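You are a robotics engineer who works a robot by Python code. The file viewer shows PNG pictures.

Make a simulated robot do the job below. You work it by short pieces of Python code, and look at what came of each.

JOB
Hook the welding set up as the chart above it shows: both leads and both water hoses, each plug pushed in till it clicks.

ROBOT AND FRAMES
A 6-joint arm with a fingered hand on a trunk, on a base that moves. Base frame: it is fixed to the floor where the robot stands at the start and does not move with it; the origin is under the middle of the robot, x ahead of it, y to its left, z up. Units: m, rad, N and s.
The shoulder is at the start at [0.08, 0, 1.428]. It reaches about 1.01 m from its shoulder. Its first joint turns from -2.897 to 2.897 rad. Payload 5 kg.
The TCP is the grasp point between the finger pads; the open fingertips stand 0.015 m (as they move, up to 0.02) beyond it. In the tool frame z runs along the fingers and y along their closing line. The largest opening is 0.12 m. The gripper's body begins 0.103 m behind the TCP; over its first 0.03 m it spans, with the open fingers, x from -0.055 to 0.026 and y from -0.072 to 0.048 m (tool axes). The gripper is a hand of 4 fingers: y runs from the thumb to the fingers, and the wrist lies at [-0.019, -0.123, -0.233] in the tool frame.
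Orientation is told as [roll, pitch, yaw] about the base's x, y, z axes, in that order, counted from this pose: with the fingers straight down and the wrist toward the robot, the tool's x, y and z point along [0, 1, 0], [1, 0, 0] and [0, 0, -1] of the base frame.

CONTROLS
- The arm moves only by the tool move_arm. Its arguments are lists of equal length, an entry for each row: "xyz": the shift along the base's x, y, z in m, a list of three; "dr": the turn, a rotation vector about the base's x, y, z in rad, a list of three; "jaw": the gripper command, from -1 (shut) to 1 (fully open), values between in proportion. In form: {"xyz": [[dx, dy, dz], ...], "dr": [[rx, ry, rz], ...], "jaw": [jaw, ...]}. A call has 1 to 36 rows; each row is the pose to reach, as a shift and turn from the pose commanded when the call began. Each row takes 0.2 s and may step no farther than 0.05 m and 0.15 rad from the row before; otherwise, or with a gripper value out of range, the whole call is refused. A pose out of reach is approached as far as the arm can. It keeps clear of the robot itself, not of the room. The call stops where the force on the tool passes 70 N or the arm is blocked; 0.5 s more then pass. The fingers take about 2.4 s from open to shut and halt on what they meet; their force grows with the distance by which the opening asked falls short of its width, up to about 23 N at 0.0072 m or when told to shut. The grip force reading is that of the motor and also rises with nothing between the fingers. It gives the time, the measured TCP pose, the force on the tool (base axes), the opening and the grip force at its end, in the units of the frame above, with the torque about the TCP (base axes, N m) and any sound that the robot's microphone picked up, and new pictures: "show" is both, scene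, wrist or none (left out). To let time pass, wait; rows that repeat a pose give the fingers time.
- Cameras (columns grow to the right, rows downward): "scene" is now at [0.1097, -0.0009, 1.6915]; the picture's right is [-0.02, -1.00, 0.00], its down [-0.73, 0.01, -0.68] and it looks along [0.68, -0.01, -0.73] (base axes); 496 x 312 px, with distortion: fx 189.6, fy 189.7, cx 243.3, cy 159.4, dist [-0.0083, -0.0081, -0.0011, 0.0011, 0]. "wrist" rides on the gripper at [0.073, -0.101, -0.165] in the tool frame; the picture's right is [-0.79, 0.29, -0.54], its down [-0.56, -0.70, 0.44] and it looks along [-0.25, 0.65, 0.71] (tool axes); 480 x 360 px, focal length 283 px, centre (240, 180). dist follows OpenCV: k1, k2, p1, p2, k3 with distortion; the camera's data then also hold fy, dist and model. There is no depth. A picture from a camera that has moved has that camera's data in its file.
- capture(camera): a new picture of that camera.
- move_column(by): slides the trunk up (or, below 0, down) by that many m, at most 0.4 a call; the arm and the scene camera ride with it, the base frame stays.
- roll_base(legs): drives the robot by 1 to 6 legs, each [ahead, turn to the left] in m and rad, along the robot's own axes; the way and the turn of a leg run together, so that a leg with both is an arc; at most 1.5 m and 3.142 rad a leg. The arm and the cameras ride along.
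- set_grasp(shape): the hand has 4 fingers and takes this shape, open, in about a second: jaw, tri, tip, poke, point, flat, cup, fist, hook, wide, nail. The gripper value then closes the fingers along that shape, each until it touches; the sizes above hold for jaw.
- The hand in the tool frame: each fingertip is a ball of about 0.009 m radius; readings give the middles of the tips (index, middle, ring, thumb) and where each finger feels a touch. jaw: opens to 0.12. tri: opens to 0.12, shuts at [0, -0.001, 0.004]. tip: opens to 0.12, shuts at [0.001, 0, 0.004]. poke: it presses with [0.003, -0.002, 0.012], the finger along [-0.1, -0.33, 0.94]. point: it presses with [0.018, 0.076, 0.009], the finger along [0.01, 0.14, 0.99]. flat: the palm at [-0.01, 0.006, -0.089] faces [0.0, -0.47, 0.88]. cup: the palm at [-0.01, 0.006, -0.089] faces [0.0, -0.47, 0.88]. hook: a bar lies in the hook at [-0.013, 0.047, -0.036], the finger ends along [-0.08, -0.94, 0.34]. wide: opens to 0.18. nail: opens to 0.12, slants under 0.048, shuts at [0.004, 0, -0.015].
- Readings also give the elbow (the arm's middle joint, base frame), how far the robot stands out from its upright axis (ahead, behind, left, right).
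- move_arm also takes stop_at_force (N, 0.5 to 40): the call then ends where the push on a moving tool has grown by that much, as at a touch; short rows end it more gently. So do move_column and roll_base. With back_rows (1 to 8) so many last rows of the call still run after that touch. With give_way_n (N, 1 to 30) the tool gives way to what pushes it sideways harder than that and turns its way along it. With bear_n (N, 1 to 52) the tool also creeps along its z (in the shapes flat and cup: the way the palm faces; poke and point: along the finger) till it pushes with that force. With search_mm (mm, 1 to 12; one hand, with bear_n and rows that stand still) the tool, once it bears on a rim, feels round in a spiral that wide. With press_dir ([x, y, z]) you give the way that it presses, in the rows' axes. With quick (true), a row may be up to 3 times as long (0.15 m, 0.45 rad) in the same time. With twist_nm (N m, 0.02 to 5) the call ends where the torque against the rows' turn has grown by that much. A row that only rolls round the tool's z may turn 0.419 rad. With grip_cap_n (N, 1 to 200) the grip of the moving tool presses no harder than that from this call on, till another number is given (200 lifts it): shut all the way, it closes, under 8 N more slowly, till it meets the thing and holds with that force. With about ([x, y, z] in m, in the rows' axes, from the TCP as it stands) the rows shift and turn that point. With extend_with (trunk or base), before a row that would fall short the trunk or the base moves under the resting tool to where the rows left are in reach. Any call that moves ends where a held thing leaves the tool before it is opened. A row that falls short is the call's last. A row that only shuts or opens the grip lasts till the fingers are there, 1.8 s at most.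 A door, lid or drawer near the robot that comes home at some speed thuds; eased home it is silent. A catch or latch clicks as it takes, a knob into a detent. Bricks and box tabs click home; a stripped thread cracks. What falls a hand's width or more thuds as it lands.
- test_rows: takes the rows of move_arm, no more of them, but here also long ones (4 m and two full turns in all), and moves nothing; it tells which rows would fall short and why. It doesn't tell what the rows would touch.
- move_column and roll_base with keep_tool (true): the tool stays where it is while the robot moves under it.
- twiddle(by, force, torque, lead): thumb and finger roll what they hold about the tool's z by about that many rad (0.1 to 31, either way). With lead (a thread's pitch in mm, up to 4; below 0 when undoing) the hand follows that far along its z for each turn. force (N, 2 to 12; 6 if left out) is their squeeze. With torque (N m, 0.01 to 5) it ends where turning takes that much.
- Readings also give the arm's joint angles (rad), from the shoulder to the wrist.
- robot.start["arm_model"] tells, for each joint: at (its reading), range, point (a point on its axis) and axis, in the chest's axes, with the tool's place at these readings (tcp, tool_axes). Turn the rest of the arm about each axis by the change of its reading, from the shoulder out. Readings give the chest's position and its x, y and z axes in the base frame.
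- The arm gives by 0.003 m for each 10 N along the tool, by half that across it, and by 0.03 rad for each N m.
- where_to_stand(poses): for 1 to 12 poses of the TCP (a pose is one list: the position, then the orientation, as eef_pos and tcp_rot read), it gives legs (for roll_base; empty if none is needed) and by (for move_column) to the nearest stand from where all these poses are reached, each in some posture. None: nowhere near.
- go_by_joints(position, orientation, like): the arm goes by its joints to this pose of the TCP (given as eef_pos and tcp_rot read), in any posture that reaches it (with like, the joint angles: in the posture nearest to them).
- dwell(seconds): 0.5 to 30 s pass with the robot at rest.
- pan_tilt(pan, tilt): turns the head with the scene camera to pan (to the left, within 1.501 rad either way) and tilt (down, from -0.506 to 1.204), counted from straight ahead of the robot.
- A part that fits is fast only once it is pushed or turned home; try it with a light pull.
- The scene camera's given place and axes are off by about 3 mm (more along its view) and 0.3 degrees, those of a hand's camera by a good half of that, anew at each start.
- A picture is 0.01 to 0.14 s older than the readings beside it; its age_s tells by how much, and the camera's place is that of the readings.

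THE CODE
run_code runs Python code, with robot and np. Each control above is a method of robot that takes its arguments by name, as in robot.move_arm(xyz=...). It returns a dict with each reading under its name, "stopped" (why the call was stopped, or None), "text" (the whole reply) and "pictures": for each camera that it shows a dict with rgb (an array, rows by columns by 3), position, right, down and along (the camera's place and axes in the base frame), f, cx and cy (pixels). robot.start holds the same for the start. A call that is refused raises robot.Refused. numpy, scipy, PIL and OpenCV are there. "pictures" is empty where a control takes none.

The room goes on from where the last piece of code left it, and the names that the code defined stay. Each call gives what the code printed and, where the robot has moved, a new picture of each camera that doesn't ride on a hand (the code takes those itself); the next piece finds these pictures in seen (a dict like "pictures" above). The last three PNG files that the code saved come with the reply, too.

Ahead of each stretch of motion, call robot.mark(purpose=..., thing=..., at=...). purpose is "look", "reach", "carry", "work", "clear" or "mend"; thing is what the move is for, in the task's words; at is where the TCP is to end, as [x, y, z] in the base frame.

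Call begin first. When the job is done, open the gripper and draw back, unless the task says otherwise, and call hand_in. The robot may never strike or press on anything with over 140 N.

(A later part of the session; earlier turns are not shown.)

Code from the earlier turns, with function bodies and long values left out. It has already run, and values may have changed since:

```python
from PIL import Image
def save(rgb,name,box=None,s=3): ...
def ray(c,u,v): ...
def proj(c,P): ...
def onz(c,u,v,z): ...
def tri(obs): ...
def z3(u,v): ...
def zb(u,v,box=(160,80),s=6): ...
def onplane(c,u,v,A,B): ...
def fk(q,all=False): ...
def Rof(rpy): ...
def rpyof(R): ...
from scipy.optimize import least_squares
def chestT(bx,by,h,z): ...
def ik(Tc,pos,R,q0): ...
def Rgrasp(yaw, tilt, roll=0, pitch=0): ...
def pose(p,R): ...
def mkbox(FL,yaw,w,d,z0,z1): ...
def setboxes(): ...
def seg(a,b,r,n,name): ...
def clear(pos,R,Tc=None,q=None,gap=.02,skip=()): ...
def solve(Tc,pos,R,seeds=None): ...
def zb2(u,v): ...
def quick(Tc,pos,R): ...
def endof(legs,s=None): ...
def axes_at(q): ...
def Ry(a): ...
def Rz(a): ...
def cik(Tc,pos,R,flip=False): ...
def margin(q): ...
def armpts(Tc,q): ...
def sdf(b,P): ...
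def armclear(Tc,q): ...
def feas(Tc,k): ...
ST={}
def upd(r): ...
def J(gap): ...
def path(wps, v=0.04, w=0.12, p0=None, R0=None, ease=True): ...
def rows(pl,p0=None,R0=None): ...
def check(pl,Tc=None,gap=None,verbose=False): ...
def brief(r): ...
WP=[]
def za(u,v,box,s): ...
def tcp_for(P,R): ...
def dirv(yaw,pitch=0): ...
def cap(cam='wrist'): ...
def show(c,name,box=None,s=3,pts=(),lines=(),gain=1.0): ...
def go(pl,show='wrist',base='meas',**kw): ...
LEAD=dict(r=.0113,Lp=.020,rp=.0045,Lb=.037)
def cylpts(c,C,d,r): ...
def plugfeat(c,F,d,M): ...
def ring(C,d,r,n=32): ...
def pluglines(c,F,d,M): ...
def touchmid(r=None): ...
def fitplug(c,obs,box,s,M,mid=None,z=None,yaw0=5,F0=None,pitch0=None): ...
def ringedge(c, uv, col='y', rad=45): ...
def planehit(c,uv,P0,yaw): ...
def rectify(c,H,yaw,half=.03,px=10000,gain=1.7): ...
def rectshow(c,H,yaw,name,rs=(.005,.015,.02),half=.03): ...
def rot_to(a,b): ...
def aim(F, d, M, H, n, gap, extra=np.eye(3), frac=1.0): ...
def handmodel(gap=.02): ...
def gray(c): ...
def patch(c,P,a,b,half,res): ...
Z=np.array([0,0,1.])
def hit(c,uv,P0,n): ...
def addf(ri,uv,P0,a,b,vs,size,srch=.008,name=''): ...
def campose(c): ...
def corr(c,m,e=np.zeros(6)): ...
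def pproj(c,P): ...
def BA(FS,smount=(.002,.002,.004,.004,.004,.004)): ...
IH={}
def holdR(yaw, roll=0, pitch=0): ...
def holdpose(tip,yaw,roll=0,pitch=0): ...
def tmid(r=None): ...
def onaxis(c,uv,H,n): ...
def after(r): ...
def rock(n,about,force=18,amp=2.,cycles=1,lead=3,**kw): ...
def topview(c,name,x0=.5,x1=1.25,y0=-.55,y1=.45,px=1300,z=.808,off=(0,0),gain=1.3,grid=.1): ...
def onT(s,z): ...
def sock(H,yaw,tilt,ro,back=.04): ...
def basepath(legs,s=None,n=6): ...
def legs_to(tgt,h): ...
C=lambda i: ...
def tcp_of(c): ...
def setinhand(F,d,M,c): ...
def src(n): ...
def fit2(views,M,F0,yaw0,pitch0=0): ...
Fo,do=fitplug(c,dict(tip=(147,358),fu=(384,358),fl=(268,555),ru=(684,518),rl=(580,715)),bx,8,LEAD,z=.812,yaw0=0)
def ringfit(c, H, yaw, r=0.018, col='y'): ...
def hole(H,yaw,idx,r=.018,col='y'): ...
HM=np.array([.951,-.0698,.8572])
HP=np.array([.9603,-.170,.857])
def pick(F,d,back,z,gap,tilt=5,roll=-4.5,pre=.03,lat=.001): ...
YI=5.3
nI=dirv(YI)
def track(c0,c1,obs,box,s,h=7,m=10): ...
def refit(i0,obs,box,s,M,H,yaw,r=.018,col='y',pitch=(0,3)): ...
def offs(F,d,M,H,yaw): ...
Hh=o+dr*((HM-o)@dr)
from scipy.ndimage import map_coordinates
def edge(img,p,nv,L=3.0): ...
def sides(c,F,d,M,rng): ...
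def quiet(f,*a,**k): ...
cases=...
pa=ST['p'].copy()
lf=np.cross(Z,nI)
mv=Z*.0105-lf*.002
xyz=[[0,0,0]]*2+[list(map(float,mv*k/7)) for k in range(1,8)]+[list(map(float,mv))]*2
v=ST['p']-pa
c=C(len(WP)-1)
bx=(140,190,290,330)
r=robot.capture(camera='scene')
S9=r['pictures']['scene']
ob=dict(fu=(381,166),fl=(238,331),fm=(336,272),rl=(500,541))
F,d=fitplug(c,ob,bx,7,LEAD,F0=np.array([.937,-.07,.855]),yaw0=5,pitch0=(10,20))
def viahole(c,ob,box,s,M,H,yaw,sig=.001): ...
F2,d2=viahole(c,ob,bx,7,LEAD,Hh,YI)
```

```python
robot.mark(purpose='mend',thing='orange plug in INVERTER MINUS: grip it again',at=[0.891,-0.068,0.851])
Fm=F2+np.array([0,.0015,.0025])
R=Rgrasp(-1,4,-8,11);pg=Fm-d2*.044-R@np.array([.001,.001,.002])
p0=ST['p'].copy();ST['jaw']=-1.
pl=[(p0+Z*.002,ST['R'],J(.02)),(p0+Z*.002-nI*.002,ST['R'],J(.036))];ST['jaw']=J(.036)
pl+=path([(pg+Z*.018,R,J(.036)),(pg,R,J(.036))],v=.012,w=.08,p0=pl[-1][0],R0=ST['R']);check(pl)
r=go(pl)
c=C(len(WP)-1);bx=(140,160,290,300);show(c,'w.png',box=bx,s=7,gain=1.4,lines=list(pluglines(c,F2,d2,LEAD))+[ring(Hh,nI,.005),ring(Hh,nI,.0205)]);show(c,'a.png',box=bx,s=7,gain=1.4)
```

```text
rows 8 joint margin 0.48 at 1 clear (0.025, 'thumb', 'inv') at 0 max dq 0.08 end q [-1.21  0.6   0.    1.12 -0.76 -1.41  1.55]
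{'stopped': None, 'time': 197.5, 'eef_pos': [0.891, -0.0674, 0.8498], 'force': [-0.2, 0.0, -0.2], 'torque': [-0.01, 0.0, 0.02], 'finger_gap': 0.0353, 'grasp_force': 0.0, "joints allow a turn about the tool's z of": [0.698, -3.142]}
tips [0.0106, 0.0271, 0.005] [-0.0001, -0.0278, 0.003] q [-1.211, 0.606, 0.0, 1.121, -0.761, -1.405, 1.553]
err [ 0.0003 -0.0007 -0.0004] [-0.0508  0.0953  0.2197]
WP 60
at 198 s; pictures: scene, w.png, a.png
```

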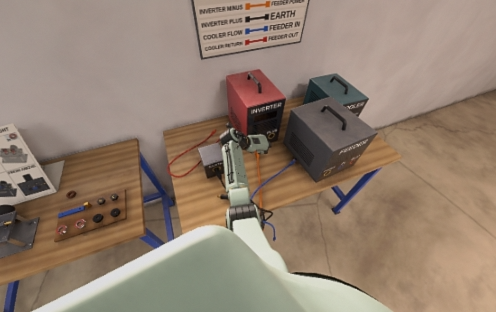

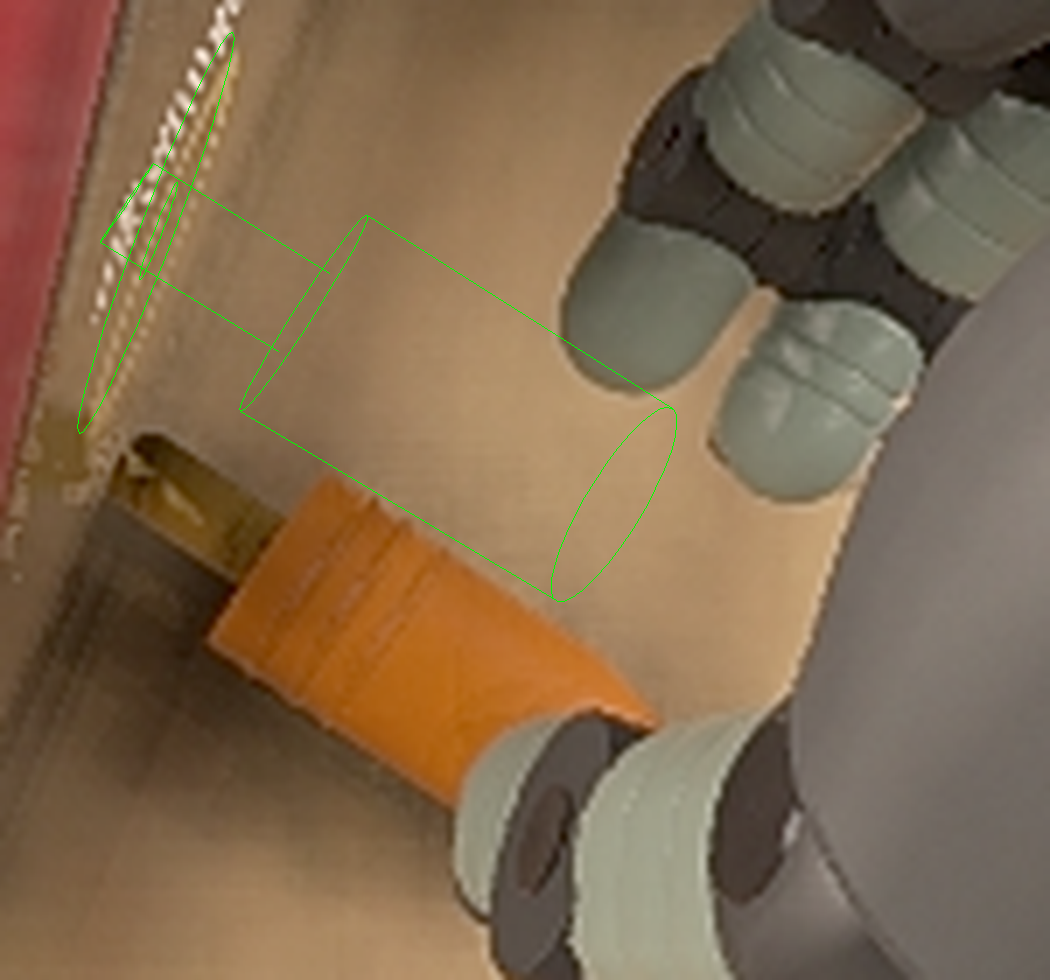

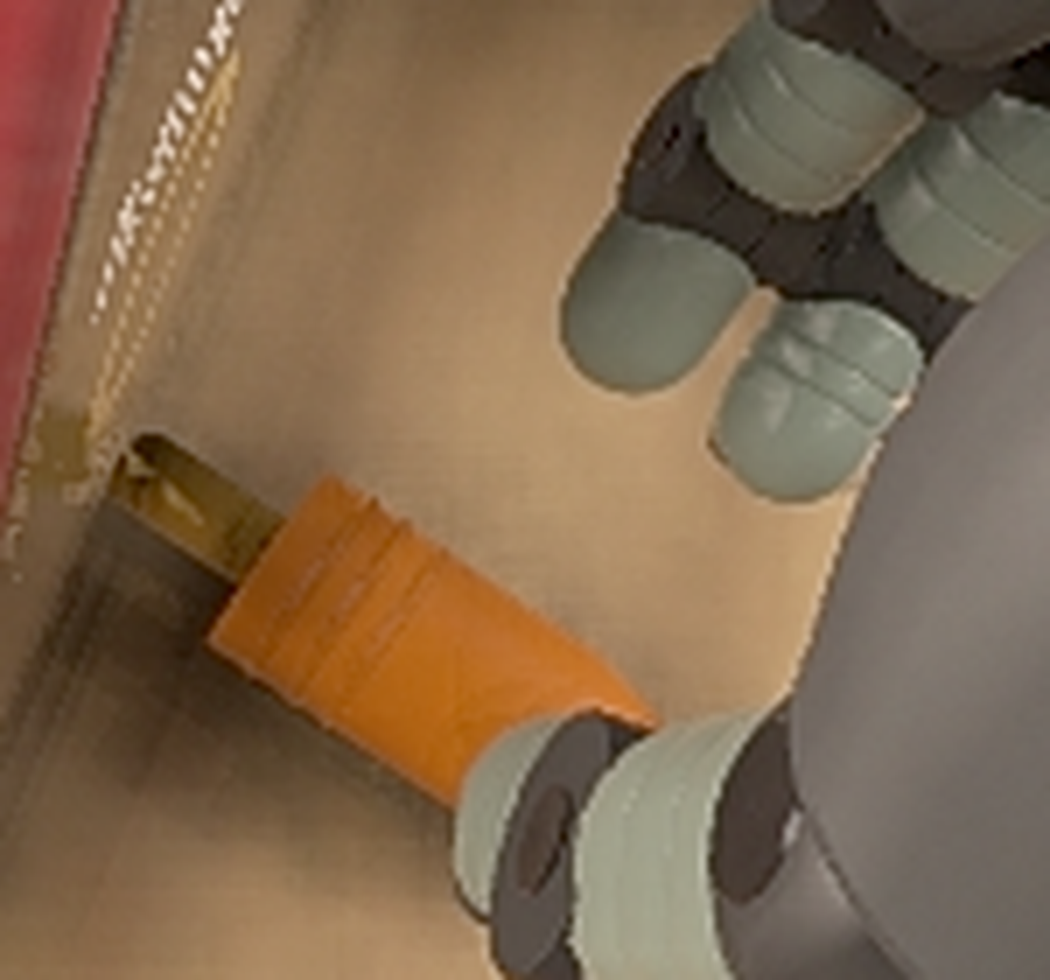

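```python
from scipy.ndimage import gaussian_filter1d
def frame(c,F,d):
    v=c['position']-F;m=v-(v@d)*d;m/=np.linalg.norm(m);n=np.cross(d,m)
    if n@c['down']>0:n=-n
    return m,n
def ringtilt(c,F,d,M,a0=.002,a1=None,plot=None):
    a1=a1 or .021
    m,n=frame(c,F-d*.01,d);img=c['rgb'].astype(float).sum(2)
    th=np.radians(np.arange(-62,62.1,4));a=np.arange(a0-.004,a1+.004,.0001)
    P=F-a[None,:,None]*d+M['r']*(np.cos(th)[:,None,None]*m+np.sin(th)[:,None,None]*n)
    uv=proj(c,P.reshape(-1,3));U=np.log(map_coordinates(img,[uv[:,1],uv[:,0]],order=3,mode='nearest').clip(5)).reshape(len(th),-1)
    Hp=U-gaussian_filter1d(U,10,axis=1);k=(a>a0)&(a<a1);Hp/=np.sqrt((Hp[:,k]**2).mean(1,keepdims=True))+.01
    g1=np.arange(-5,5.1,.5);g2=np.arange(-12,12.1,.5);S=np.zeros((len(g1),len(g2)));ix=np.where(k)[0]
    for i,u in enumerate(g1):
        for j,w in enumerate(g2):
            sh=M['r']*(np.radians(u)*np.sin(th)+np.radians(w)*(np.cos(th)-.8))/.0001
            S[i,j]=(map_coordinates(Hp,[np.repeat(np.arange(len(th)),len(ix)),(ix[None]+sh[:,None]).ravel()],order=1,mode='nearest').reshape(len(th),-1).mean(0)**2).mean()
    i,j=np.unravel_index(S.argmax(),S.shape)
    if plot: Image.fromarray(np.clip(128+50*Hp,0,255).astype(np.uint8)).resize((len(a)*3,len(th)*10)).save(plot)
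    return g1[i],g2[j],round(S.max(),2)   # degrees by which the nose must turn toward n (picture up) and m (camera)
c=C(60)
F60,d60=fitplug(c,dict(tip=(126,460),fu=(331,475),fl=(208,640),ru=(592,647)),bx,7,LEAD,z=.812,yaw0=0)
cases[60]=(F60,d60);cases[59]=(F2,d2)
for i,(F_,d_) in cases.items(): print(i,ringtilt(C(i),F_,d_,LEAD,plot='u%d.png'%i if i in(52,54,59) else None))
m_,n_=frame(C(51),Fo,do);dt=do+m_*np.radians(5);print('test (expect -5)',ringtilt(C(51),Fo,dt/np.linalg.norm(dt),LEAD))
```

```text
F [ 0.9295 -0.0719  0.8118] yaw -13.2 pitch -0.1 sd [0.0002 0.0004 0.0005 0.8753 0.9742] res [-0.1 -0.3 -1.1 -1.1  0.1  0.4  1.2  0.8 -0.4 -0.1]
44 (np.float64(1.0), np.float64(0.5), np.float64(0.31))
51 (np.float64(0.0), np.float64(0.0), np.float64(0.31))
52 (np.float64(0.5), np.float64(0.5), np.float64(0.41))
46 (np.float64(0.0), np.float64(3.5), np.float64(0.39))
54 (np.float64(1.0), np.float64(3.0), np.float64(0.37))
57 (np.float64(2.0), np.float64(-0.5), np.float64(0.35))
60 (np.float64(5.0), np.float64(5.0), np.float64(0.38))
59 (np.float64(-2.0), np.float64(2.0), np.float64(0.24))
test (expect -5) (np.float64(0.0), np.float64(-4.5), np.float64(0.31))
at 198 s; pictures: u52.png, u54.png, u59.png
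```

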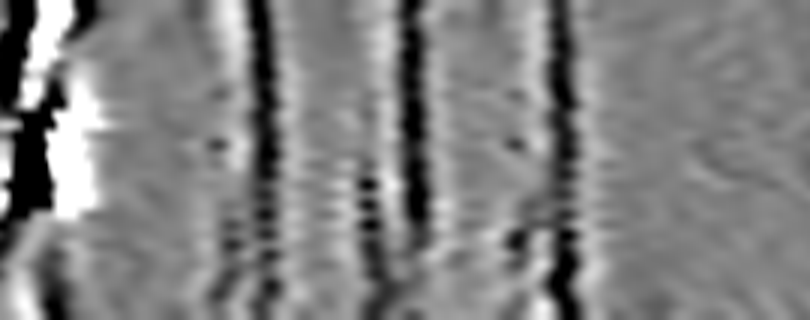

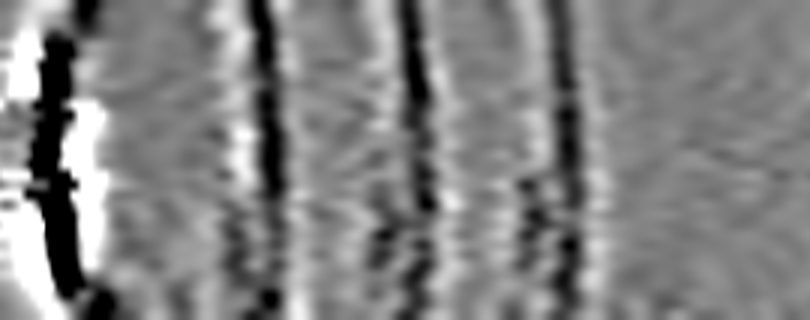

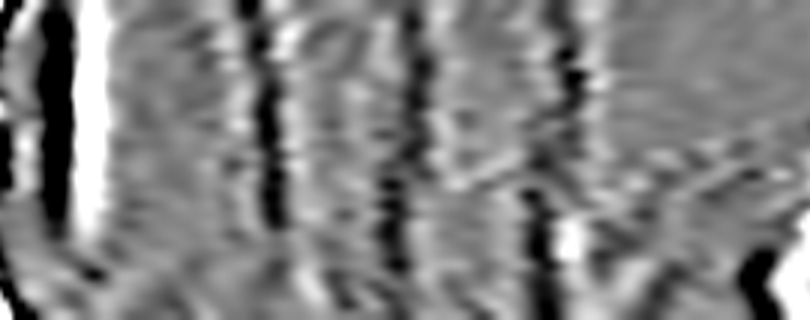

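```python
LEAD['r']=.0111
cap('wrist');c=C(len(WP)-1);bx=(140,190,290,330)
show(c,'a.png',box=bx,s=7,gain=1.4)
r=robot.capture(camera='scene'); S9=r['pictures']['scene']
topview(S9,'t.png',x0=0.42,x1=1.02,y0=-0.45,y1=0.3,px=1300)
```

```text
WP 61
at 199 s; pictures: a.png, t.png
```

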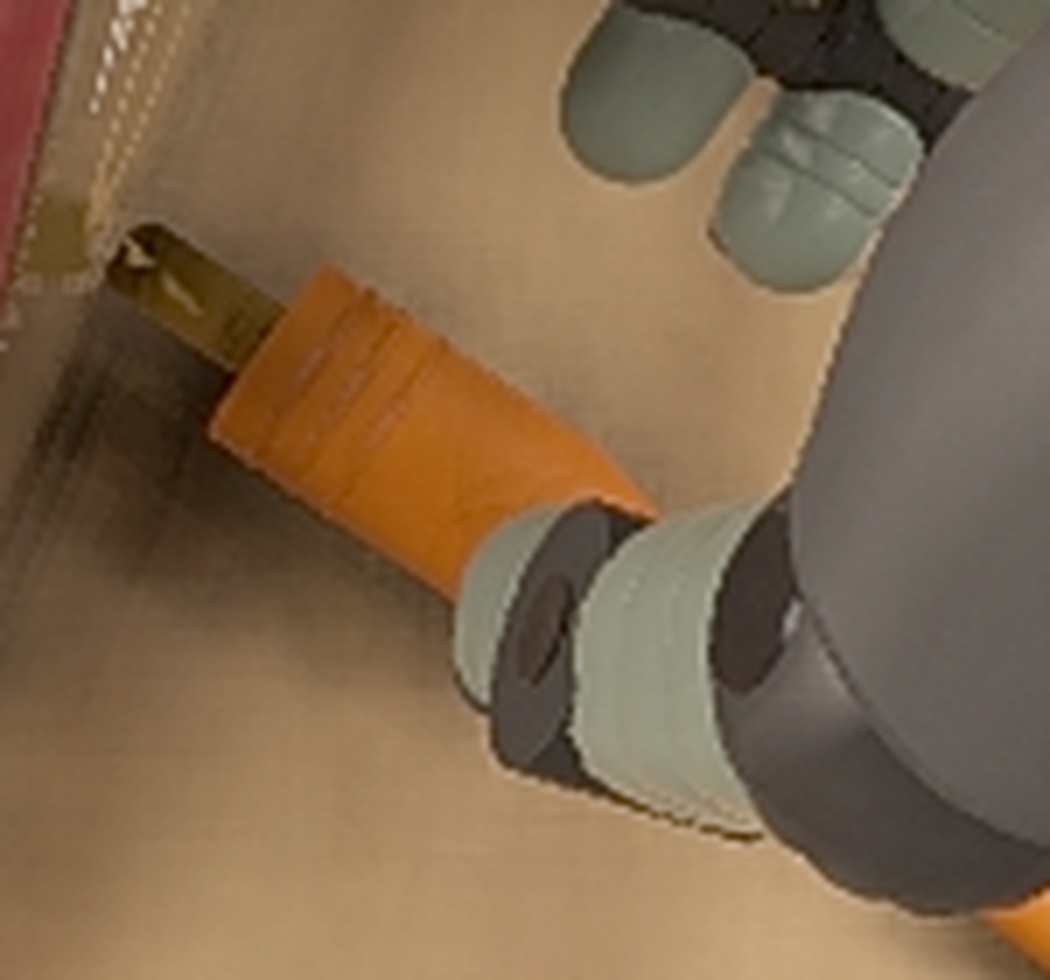

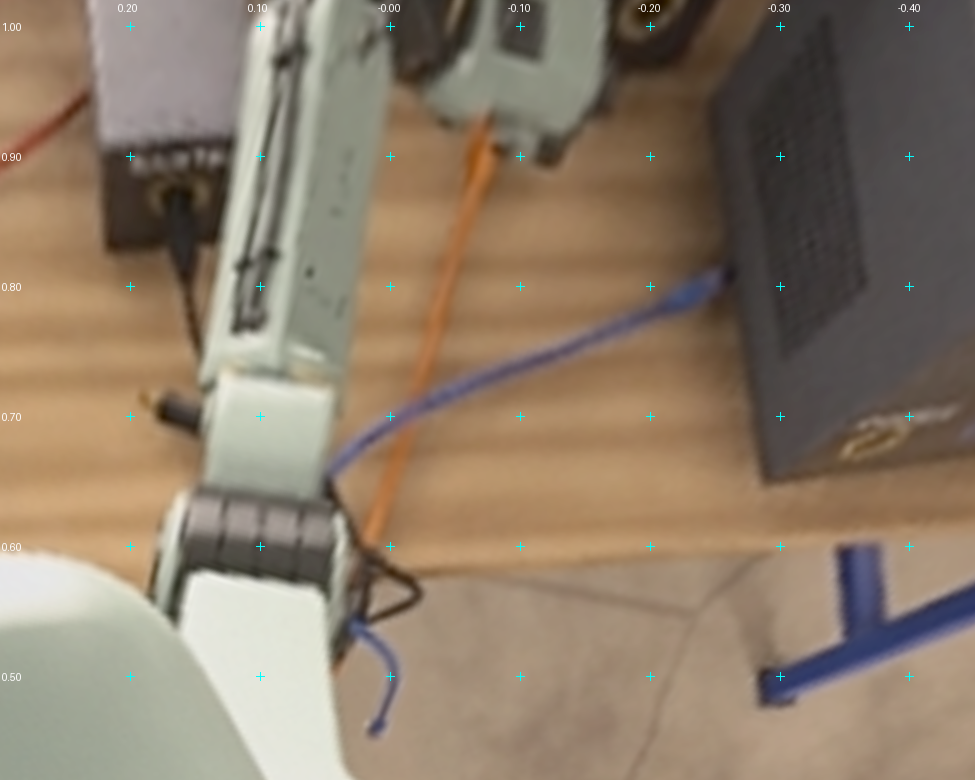

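```python
def fitr(c,obs,box,s,M,F0,d0,pt=None,z=None,it=2,a1=None,plot=None):
    # obs: clicked outline points; rings give the lean toward the camera; pt=(point,cov^-1/2 matrix) lies on the axis; z: height of the front
    ob={k:np.array(za(*v,box,s)) for k,v in obs.items()}
    x=np.r_[F0,np.degrees(np.arctan2(d0[1],d0[0])),np.degrees(np.arcsin(d0[2]))];rc=None
    for k_ in range(it+1):
        def res(x):
            F=x[:3];d=dirv(x[3],x[4]);f=plugfeat(c,F,d,M);e=[]
            for k,v in ob.items(): e+=list((proj(c,f[k])-v)/.5)
            if pt is not None: w=pt[0]-F;e+=list(pt[1]@(w-(w@d)*d))
            if z is not None: e+=[(F[2]-z)/.0005]
            e+=[(d@rc[0]-rc[1])/np.radians(.7)] if rc else [(d-d0)@frame(c,F0,d0)[0]/.05]
            return np.array(e)
        s_=least_squares(res,x,x_scale=[.001,.001,.001,1,1]);x=s_.x;F=x[:3];d=dirv(x[3],x[4])
        if k_<it:
            u,w,q=ringtilt(c,F,d,M,a1=a1 or (.021 if M is LEAD else .016),plot=plot);m=frame(c,F-d*.01,d)[0];rc=(m,np.radians(w))
            print('rings',u,w,q,end=' | ')
    print('F',F,'yaw %.1f pitch %.1f'%(x[3],x[4]),'res',s_.fun.round(1));return F,d
ob=dict(tip=(121,243),fu=(329,265),fl=(208,432),ru=(592,437))
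F,d=fitr(c,ob,bx,7,LEAD,F60,d60,z=.8115,plot='u.png');print(sides(c,F,d,LEAD,(.003,.024)))
show(c,'a.png',box=bx,s=7,gain=1.4,lines=pluglines(c,F,d,LEAD))
print('tip to face',(HM-(F+d*.02))@nI)
```

```text
rings 5.0 8.0 0.26 | rings 3.5 -6.0 0.19 | F [ 0.9296 -0.0722  0.8115] yaw -10.8 pitch 3.4 res [ 0.5  1.2 -1.1 -1.   0.4 -0.9  0.2  0.8  0.1  0.1]
(np.float64(-0.08), np.float64(0.29), 'sd', np.float64(0.23), np.float64(0.23), 'w 29.1 D 0.2353 r_app 0.01118')
tip to face 0.0023788466090545225
at 199 s; pictures: u.png, a.png
```

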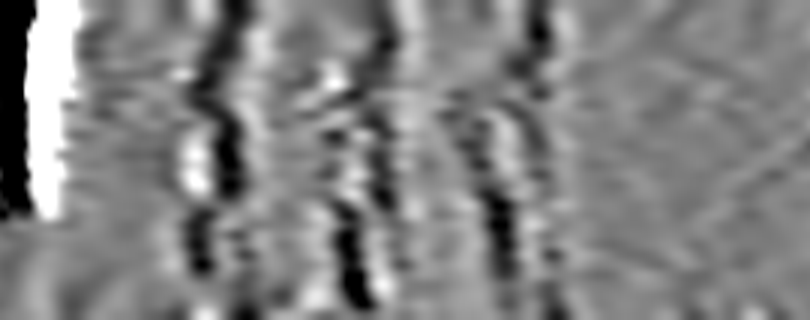

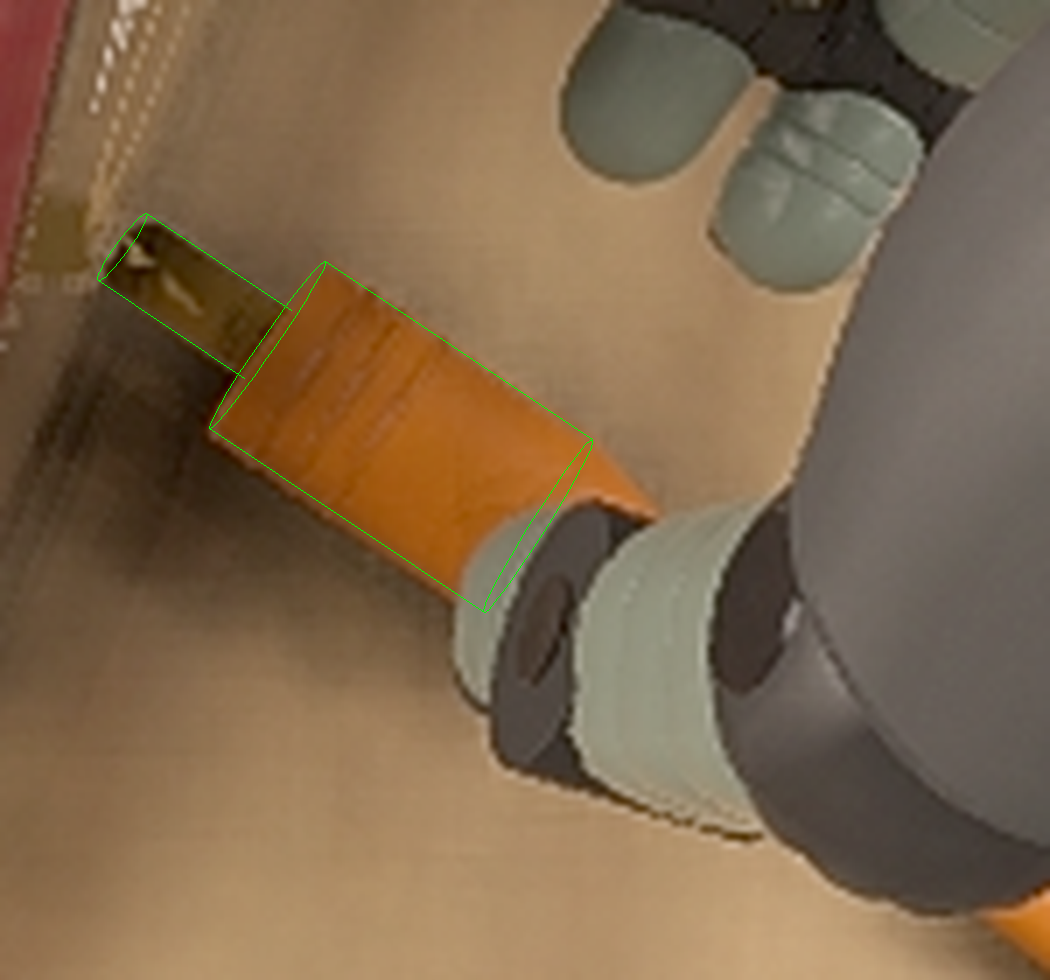

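```python
F,d=fitplug(c,ob,bx,7,LEAD,z=.8115,yaw0=-10)
robot.mark(purpose='mend',thing='orange plug: pick it up again',at=[0.886,-0.062,0.816])
pl,pg,R=pick(F,d,.041,.821,.036,tilt=4,roll=-4.5,pre=.012)
r=go(pl,show='none')
r=go([(pg-Z*k*.002,R,J(.036)) for k in range(1,7)],base='cmd',stop_at_force=2.5)
print(ST['r']['fingertips'])
c=C(len(WP)-1);bx=(140,160,290,300);show(c,'w.png',box=bx,s=7,gain=1.4)
```

```text
F [ 0.9296 -0.0722  0.8116] yaw -12.8 pitch 0.4 sd [0.0002 0.0004 0.0005 0.8775 0.9767] res [ 0.8  1.4 -1.3 -1.   0.1 -1.   0.3  0.7  0.1  0.4]
rows 5 joint margin 0.48 at 2 clear (0.025, 'thumb', 'inv') at 3 max dq 0.18 end q [-1.22  0.88  0.    0.57 -0.73 -1.49  1.76]
{'stopped': None, 'time': 200.4, 'eef_pos': [0.8883, -0.0622, 0.8219], 'force': [-0.4, 0.5, 0.1], 'torque': [0.01, 0.04, 0.01], 'finger_gap': 0.0353, 'grasp_force': 0.2, "joints allow a turn about the tool's z of": [0.0, -2.793]}
tips [0.0106, 0.0271, 0.005] [-0.0001, -0.0278, 0.003] q [-1.216, 0.888, 0.0, 0.56, -0.731, -1.489, 1.768]
err [-0.0004 -0.0006  0.0009] [-0.0967 -0.0474 -0.2535]
{'stopped': "stopped in row 4: the force on the tool changed by as much as was asked; the commanded pose now lies on the row's line, as far along as the tool got", 'time': 201.7, 'eef_pos': [0.8895, -0.0627, 0.8171], 'force': [0.7, -0.3, 1.1], 'torque': [0.02, 0.0, -0.03], 'finger_gap': 0.037, 'grasp_force': 0.0, 'touch': [None, None, None, [0.0053, -0.0324, 0.0148]], "joints allow a turn about the tool's z of": [0.0, -2.793], 'stopped in row 4': "the force on the tool changed by as much as was asked; the commanded pose now lies on the row's line, as far along as the tool got"}
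tips [0.0106, 0.0271, 0.005] [-0.0001, -0.0278, 0.003] q [-1.218, 0.895, 0.0, 0.532, -0.731, -1.473, 1.78]
err [ 0.0008 -0.0011  0.0081] [-0.0966 -0.0475 -0.1389]
WP 62
[[0.0106, 0.0271, 0.005], [-0.0109, 0.0269, 0.0041], [-0.0333, -0.0097, -0.0655], [-0.0001, -0.0278, 0.003]]
at 202 s; pictures: scene, w.png
```

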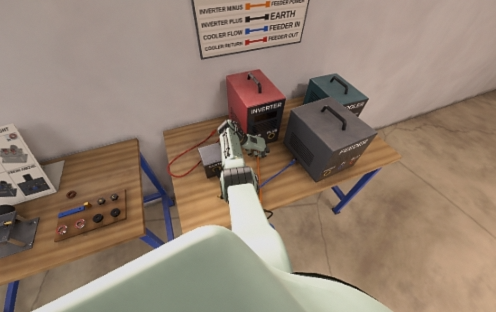

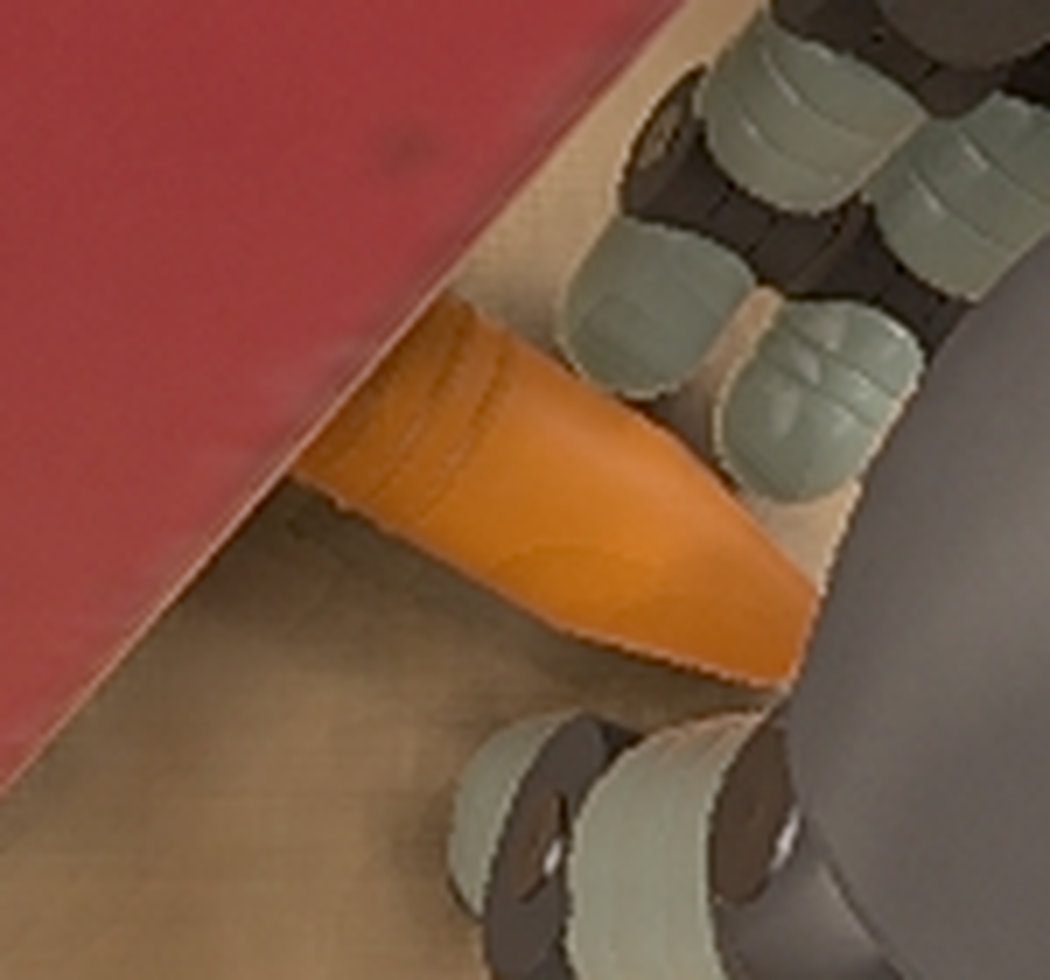

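```python
R=Rgrasp(-12.8,3,0.5);pq=pg.copy();pq[2]=.8146
check([(pq,R,J(.036))]*2)
r=go([(pq+Z*.001,R,J(.036)),(pq,R,J(.030)),(pq-Z*.0006,R,J(.025))]+[(pq-Z*.0012,R,-1.)]*4,base='cmd')
print(ST['r']['fingertips'])
c=C(len(WP)-1);show(c,'w.png',box=bx,s=7,gain=1.4)
```

```text
rows 2 joint margin 0.53 at 0 clear (0.018, 'cam', 'inv') at 0 max dq 0.00 end q [-1.19  0.89  0.    0.57 -0.64 -1.48  1.72]
{'stopped': None, 'time': 203.8, 'eef_pos': [0.8881, -0.0612, 0.8154], 'force': [-1.6, -1.1, 3.1], 'mean force': [-1.9, -0.62, 3.09], 'torque': [0.0, -0.02, -0.02], 'finger_gap': 0.0215, 'grasp_force': 22.7, 'touch': [[0.0111, 0.0139, 0.0053], [-0.0106, 0.0112, 0.0037], None, [0.0031, -0.0082, 0.0029]], "joints allow a turn about the tool's z of": [0.0, -2.618]}
tips [0.011, 0.0195, 0.0032] [0.0014, -0.0137, 0.0022] q [-1.19, 0.888, 0.0, 0.574, -0.644, -1.484, 1.724]
err [-0.0006  0.0004  0.002 ] [-0.1046 -0.0138 -0.1035]
WP 63
[[0.011, 0.0195, 0.0032], [-0.0108, 0.0186, 0.0033], [-0.0331, -0.0067, -0.0784], [0.0014, -0.0137, 0.0022]]
at 204 s; pictures: scene, w.png
```

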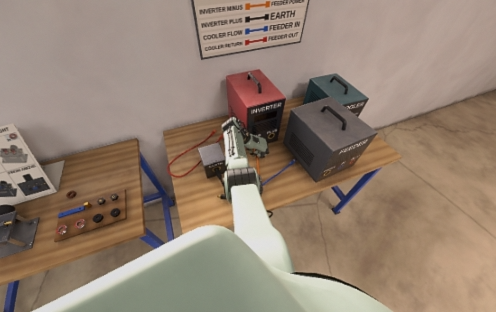

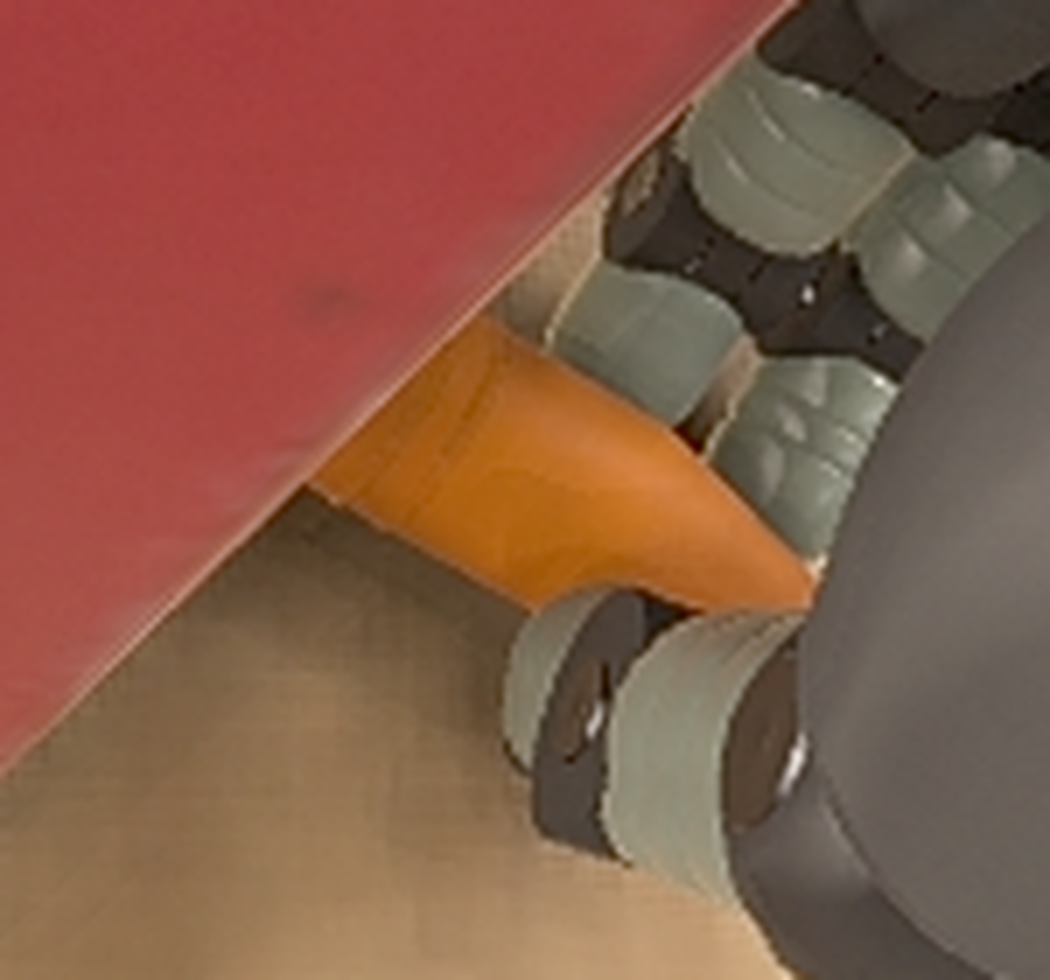

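```python
p_,R_=tcp_of(c)
IH.update(F=R_.T@(F-p_),d=R_.T@dirv(-12.8),M=LEAD);IH['F'][1]=0.;print(IH)
GP=IH['F']-IH['d']*.042
robot.mark(purpose='carry',thing='orange lead plug to INVERTER MINUS',at=[0.905,-0.074,0.862])
HM=np.array([.9503,-.0692,.858])
pe,Re=holdpose(HM-nI*.02,YI,-5)
pl=path([(ST['p']+np.array([-.012,-.001,.018]),holdR(-8,-1,0),-1),(pe,Re,-1)],v=.018,w=.09);check(pl)
r=go(pl)
c=C(len(WP)-1);bx=(110,150,250,260);show(c,'w.png',box=bx,s=9,gain=1.2);print(ST['r']['fingertips'])
```

```text
{'F': array([0.045 , 0.    , 0.0058]), 'd': array([ 0.9987, -0.0039,  0.0517]), 'M': {'r': 0.0111, 'Lp': 0.02, 'rp': 0.0045, 'Lb': 0.037}}
rows 6 joint margin 0.44 at 2 clear (0.023, 'cam', 'inv') at 0 max dq 0.16 end q [-1.17  0.64  0.    1.15 -0.69 -1.52  1.26]
{'stopped': None, 'time': 205.4, 'eef_pos': [0.8643, -0.0764, 0.8597], 'force': [-1.3, 0.9, -0.9], 'torque': [0.01, -0.01, -0.05], 'finger_gap': 0.0203, 'grasp_force': 23.0, 'touch': [[0.0114, 0.014, 0.0048], [-0.0094, 0.01, 0.0045], None, [0.0029, -0.0079, 0.0032]], "joints allow a turn about the tool's z of": [0.698, -2.618]}
tips [0.0117, 0.0203, 0.0054] [0.0014, -0.0151, 0.0018] q [-1.171, 0.634, 0.0, 1.159, -0.686, -1.529, 1.257]
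err [-0.0011  0.0002 -0.0018] [0.2269 0.1408 0.0616]
WP 64
[[0.0117, 0.0203, 0.0054], [-0.0105, 0.0174, 0.0028], [-0.0331, -0.0067, -0.0784], [0.0014, -0.0151, 0.0018]]
at 206 s; pictures: scene, w.png
```

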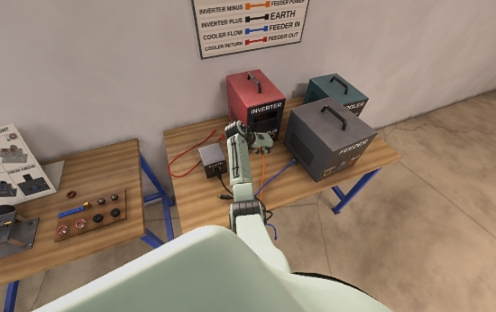

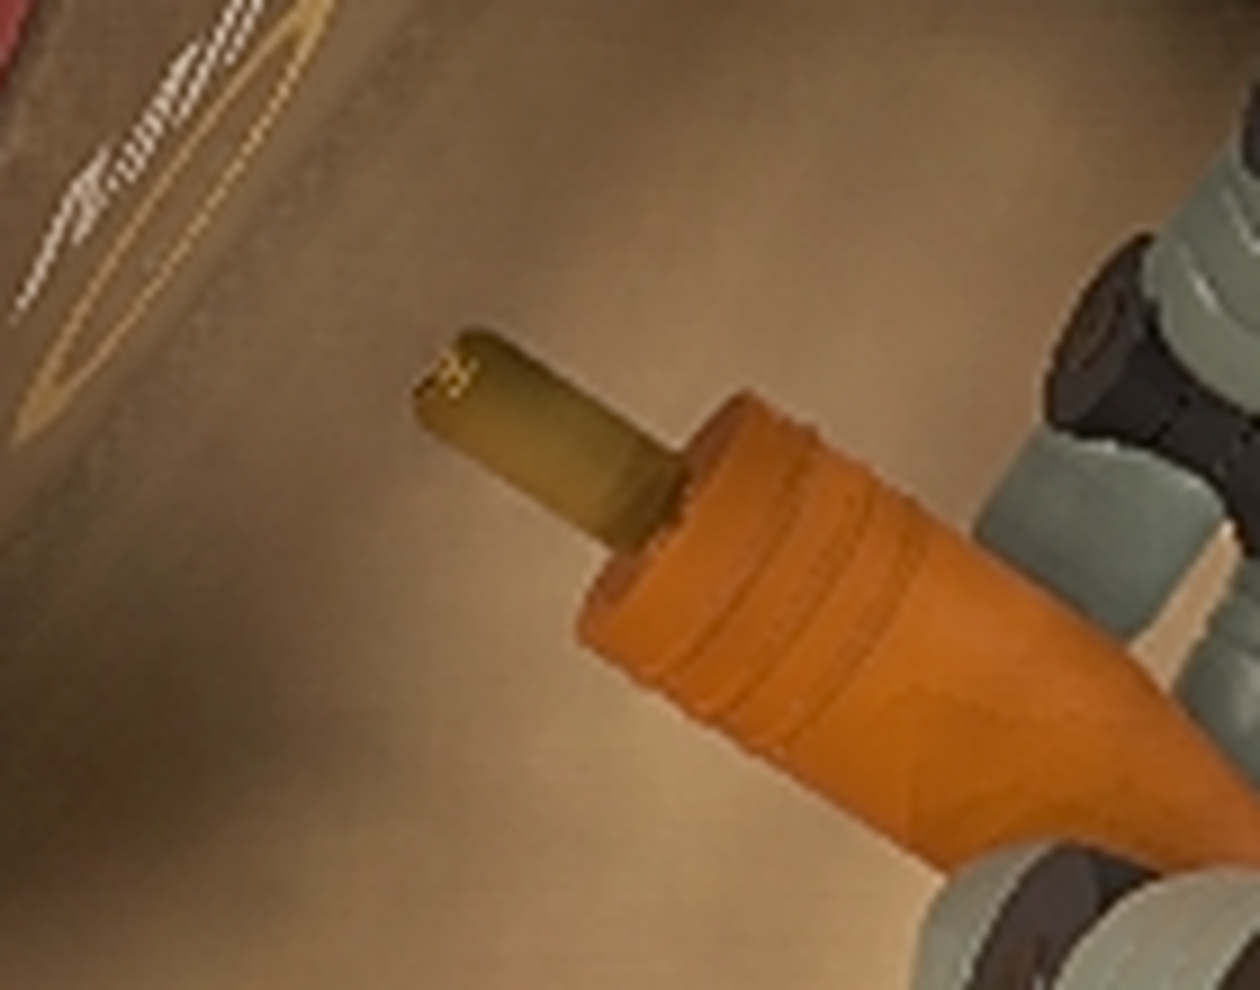

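```python
obs=dict(tip=(430,352),fu=(746,389),fl=(577,634),fm=(680,527),ru=(1130,652))
cap('wrist');c=C(len(WP)-1);ob=track(C(64),c,obs,bx,9)
def gp(c,sx=.01,sy=.001,sz=.0012):
    p_,R_=tcp_of(c);return p_+R_@GP,np.diag([1/sx,1/sy,1/sz])@R_.T
def held(c):
    p_,R_=tcp_of(c);return p_+R_@IH['F'],R_@IH['d']
F,d=fitr(c,ob,bx,9,LEAD,*held(c),pt=gp(c),plot='u.png');print(sides(c,F,d,LEAD,(.003,.024)))
uv,P,k=ringfit(c,HM,YI);o,dr=ray(c,*uv);Hh=o+dr*((HM-o)@dr);print('hole',P,k,Hh,Hh-HM)
print('tip rel. hole (along,left,up)',offs(F,d,LEAD,Hh,YI))
show(c,'a.png',box=(100,135,250,260),s=8,gain=1.2,lines=list(pluglines(c,F,d,LEAD))+[ring(Hh,nI,.020),ring(Hh,nI,.005)])
p_,R_=tcp_of(c);print('in hand',R_.T@(F-p_),R_.T@d)
```

```text
WP 65
tip [ 2.25 -3.  ] 0.88; fu [ 1.   -1.25] 0.97; fl [ 0. -2.] 0.97; fm [ 2.  -1.5] 0.95; ru [-0.75  1.5 ] 0.96; 
rings 0.5 2.0 0.42 | rings 0.5 0.0 0.41 | F [ 0.9097 -0.0713  0.8613] yaw 4.4 pitch 8.8 res [ 0.2  0.8  1.7 -0.2 -0.6 -0.2 -0.6  0.2 -0.6 -1.2 -0.   1.6 -0.5 -0.2]
(np.float64(-0.05), np.float64(0.35), 'sd', np.float64(0.23), np.float64(0.22), 'w 33.0 D 0.1976 r_app 0.01120')
hole [ 0.9504 -0.0704  0.8568] 0.9856253704997815 [ 0.9502 -0.0695  0.8582] [-0.0001 -0.0003  0.0002]
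tip rel. hole (along,left,up) [-0.0207  0.0016  0.0062]
in hand [ 0.0464 -0.0003 -0.0003] [ 0.994   0.0255 -0.1064]
at 208 s; pictures: u.png, a.png
```

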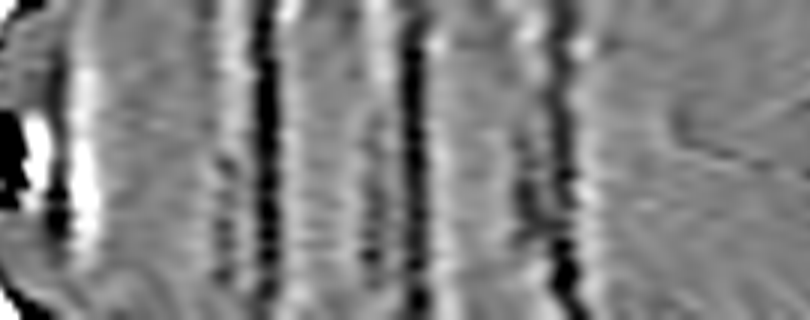

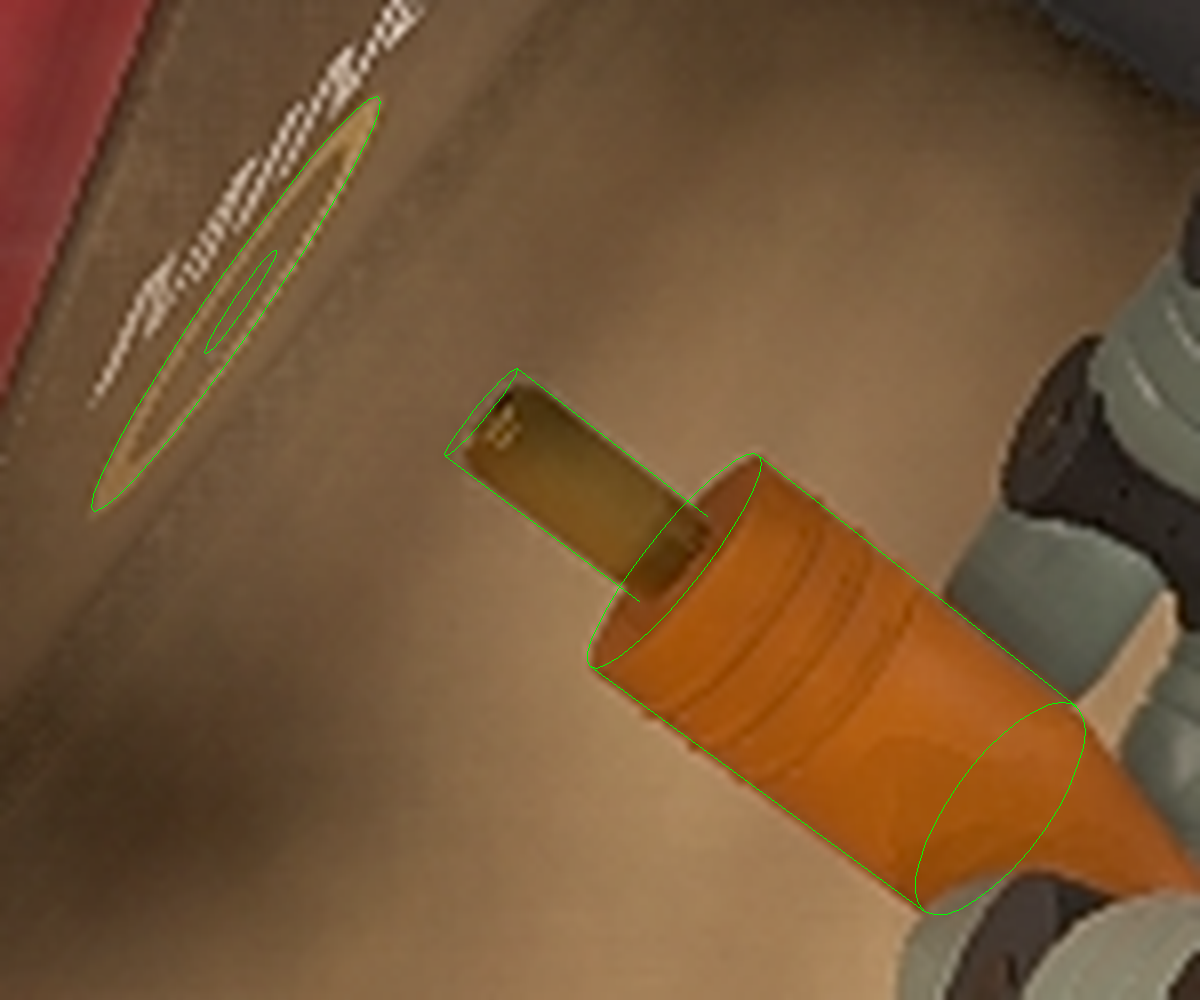

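```python
def remeasure(ob,bx,s,F,d,M,cprev):
    # follow the held plug into a fresh picture
    p0,R0=tcp_of(cprev);cap('wrist');c=C(len(WP)-1);ob=track(cprev,c,ob,bx,s);p_,R_=tcp_of(c)
    F,d=fitr(c,ob,bx,s,M,p_+R_@R0.T@(F-p0),R_@R0.T@d,pt=gp(c),it=1)
    return c,ob,F,d
c,ob,F,d=remeasure(ob,bx,9,F,d,LEAD,c)
uv,P,k=ringfit(c,HM,YI);o,dr=ray(c,*uv);Hh=o+dr*((HM-o)@dr)
e=offs(F,d,LEAD,Hh,YI);print('tip rel. hole',e,'hole',Hh-HM)
pit=np.degrees(np.arcsin(d[2]))
show(c,'a.png',box=(100,135,250,260),s=7,gain=1.2,lines=list(pluglines(c,F,d,LEAD))+[ring(Hh,nI,.020),ring(Hh,nI,.005)])
if np.linalg.norm(e[1:])<.016 and pit<17:
    robot.mark(purpose='work',thing='push the orange plug into INVERTER MINUS',at=[0.91,-0.074,0.862])
    lf=np.cross(Z,nI);p1=ST['cp']-e[1]*lf-e[2]*Z;R1=ST['cR'];g=-e[0]
    pl=[(ST['cp']+(p1-ST['cp'])*.7+nI*g*.4,R1,-1),(p1+nI*(g-.006),R1,-1),(p1+nI*(g-.003),R1,-1),(p1+nI*(g+.001),R1,-1),(p1+nI*(g+.005),R1,-1)]
    r=go(pl,base='cmd')
    show(C(len(WP)-1),'w.png',box=(100,150,250,275),s=7,gain=1.2)
```

```text
WP 66
tip [0. 0.] 1.0; fu [0. 0.] 1.0; fl [0. 0.] 1.0; fm [0. 0.] 1.0; ru [0. 0.] 1.0; 
rings 0.5 0.5 0.41 | F [ 0.9097 -0.0713  0.8612] yaw 4.4 pitch 8.8 res [ 0.2  0.8  1.7 -0.1 -0.6 -0.2 -0.6  0.2 -0.6 -1.2 -0.   1.6 -0.5 -0.2]
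tip rel. hole [-0.0207  0.0015  0.0062] hole [-0.0002 -0.0002  0.0001]
{'stopped': None, 'time': 209.6, 'eef_pos': [0.887, -0.0762, 0.8526], 'force': [-10.7, 1.3, -2.1], 'torque': [0.06, 0.07, -0.12], 'finger_gap': 0.0173, 'grasp_force': 23.2, 'touch': [[0.0108, 0.0132, 0.0059], [-0.0093, 0.0094, 0.0057], None, [0.0012, -0.0082, 0.0042]], "joints allow a turn about the tool's z of": [0.524, -2.443]}
tips [0.0112, 0.0195, 0.0052] [0.0004, -0.0152, 0.0016] q [-1.178, 0.712, 0.0, 0.99, -0.693, -1.473, 1.319]
err [-0.0041 -0.0005 -0.0027] [ 0.1976  0.4814 -0.2541]
WP 67
at 210 s; pictures: scene, a.png, w.png
```

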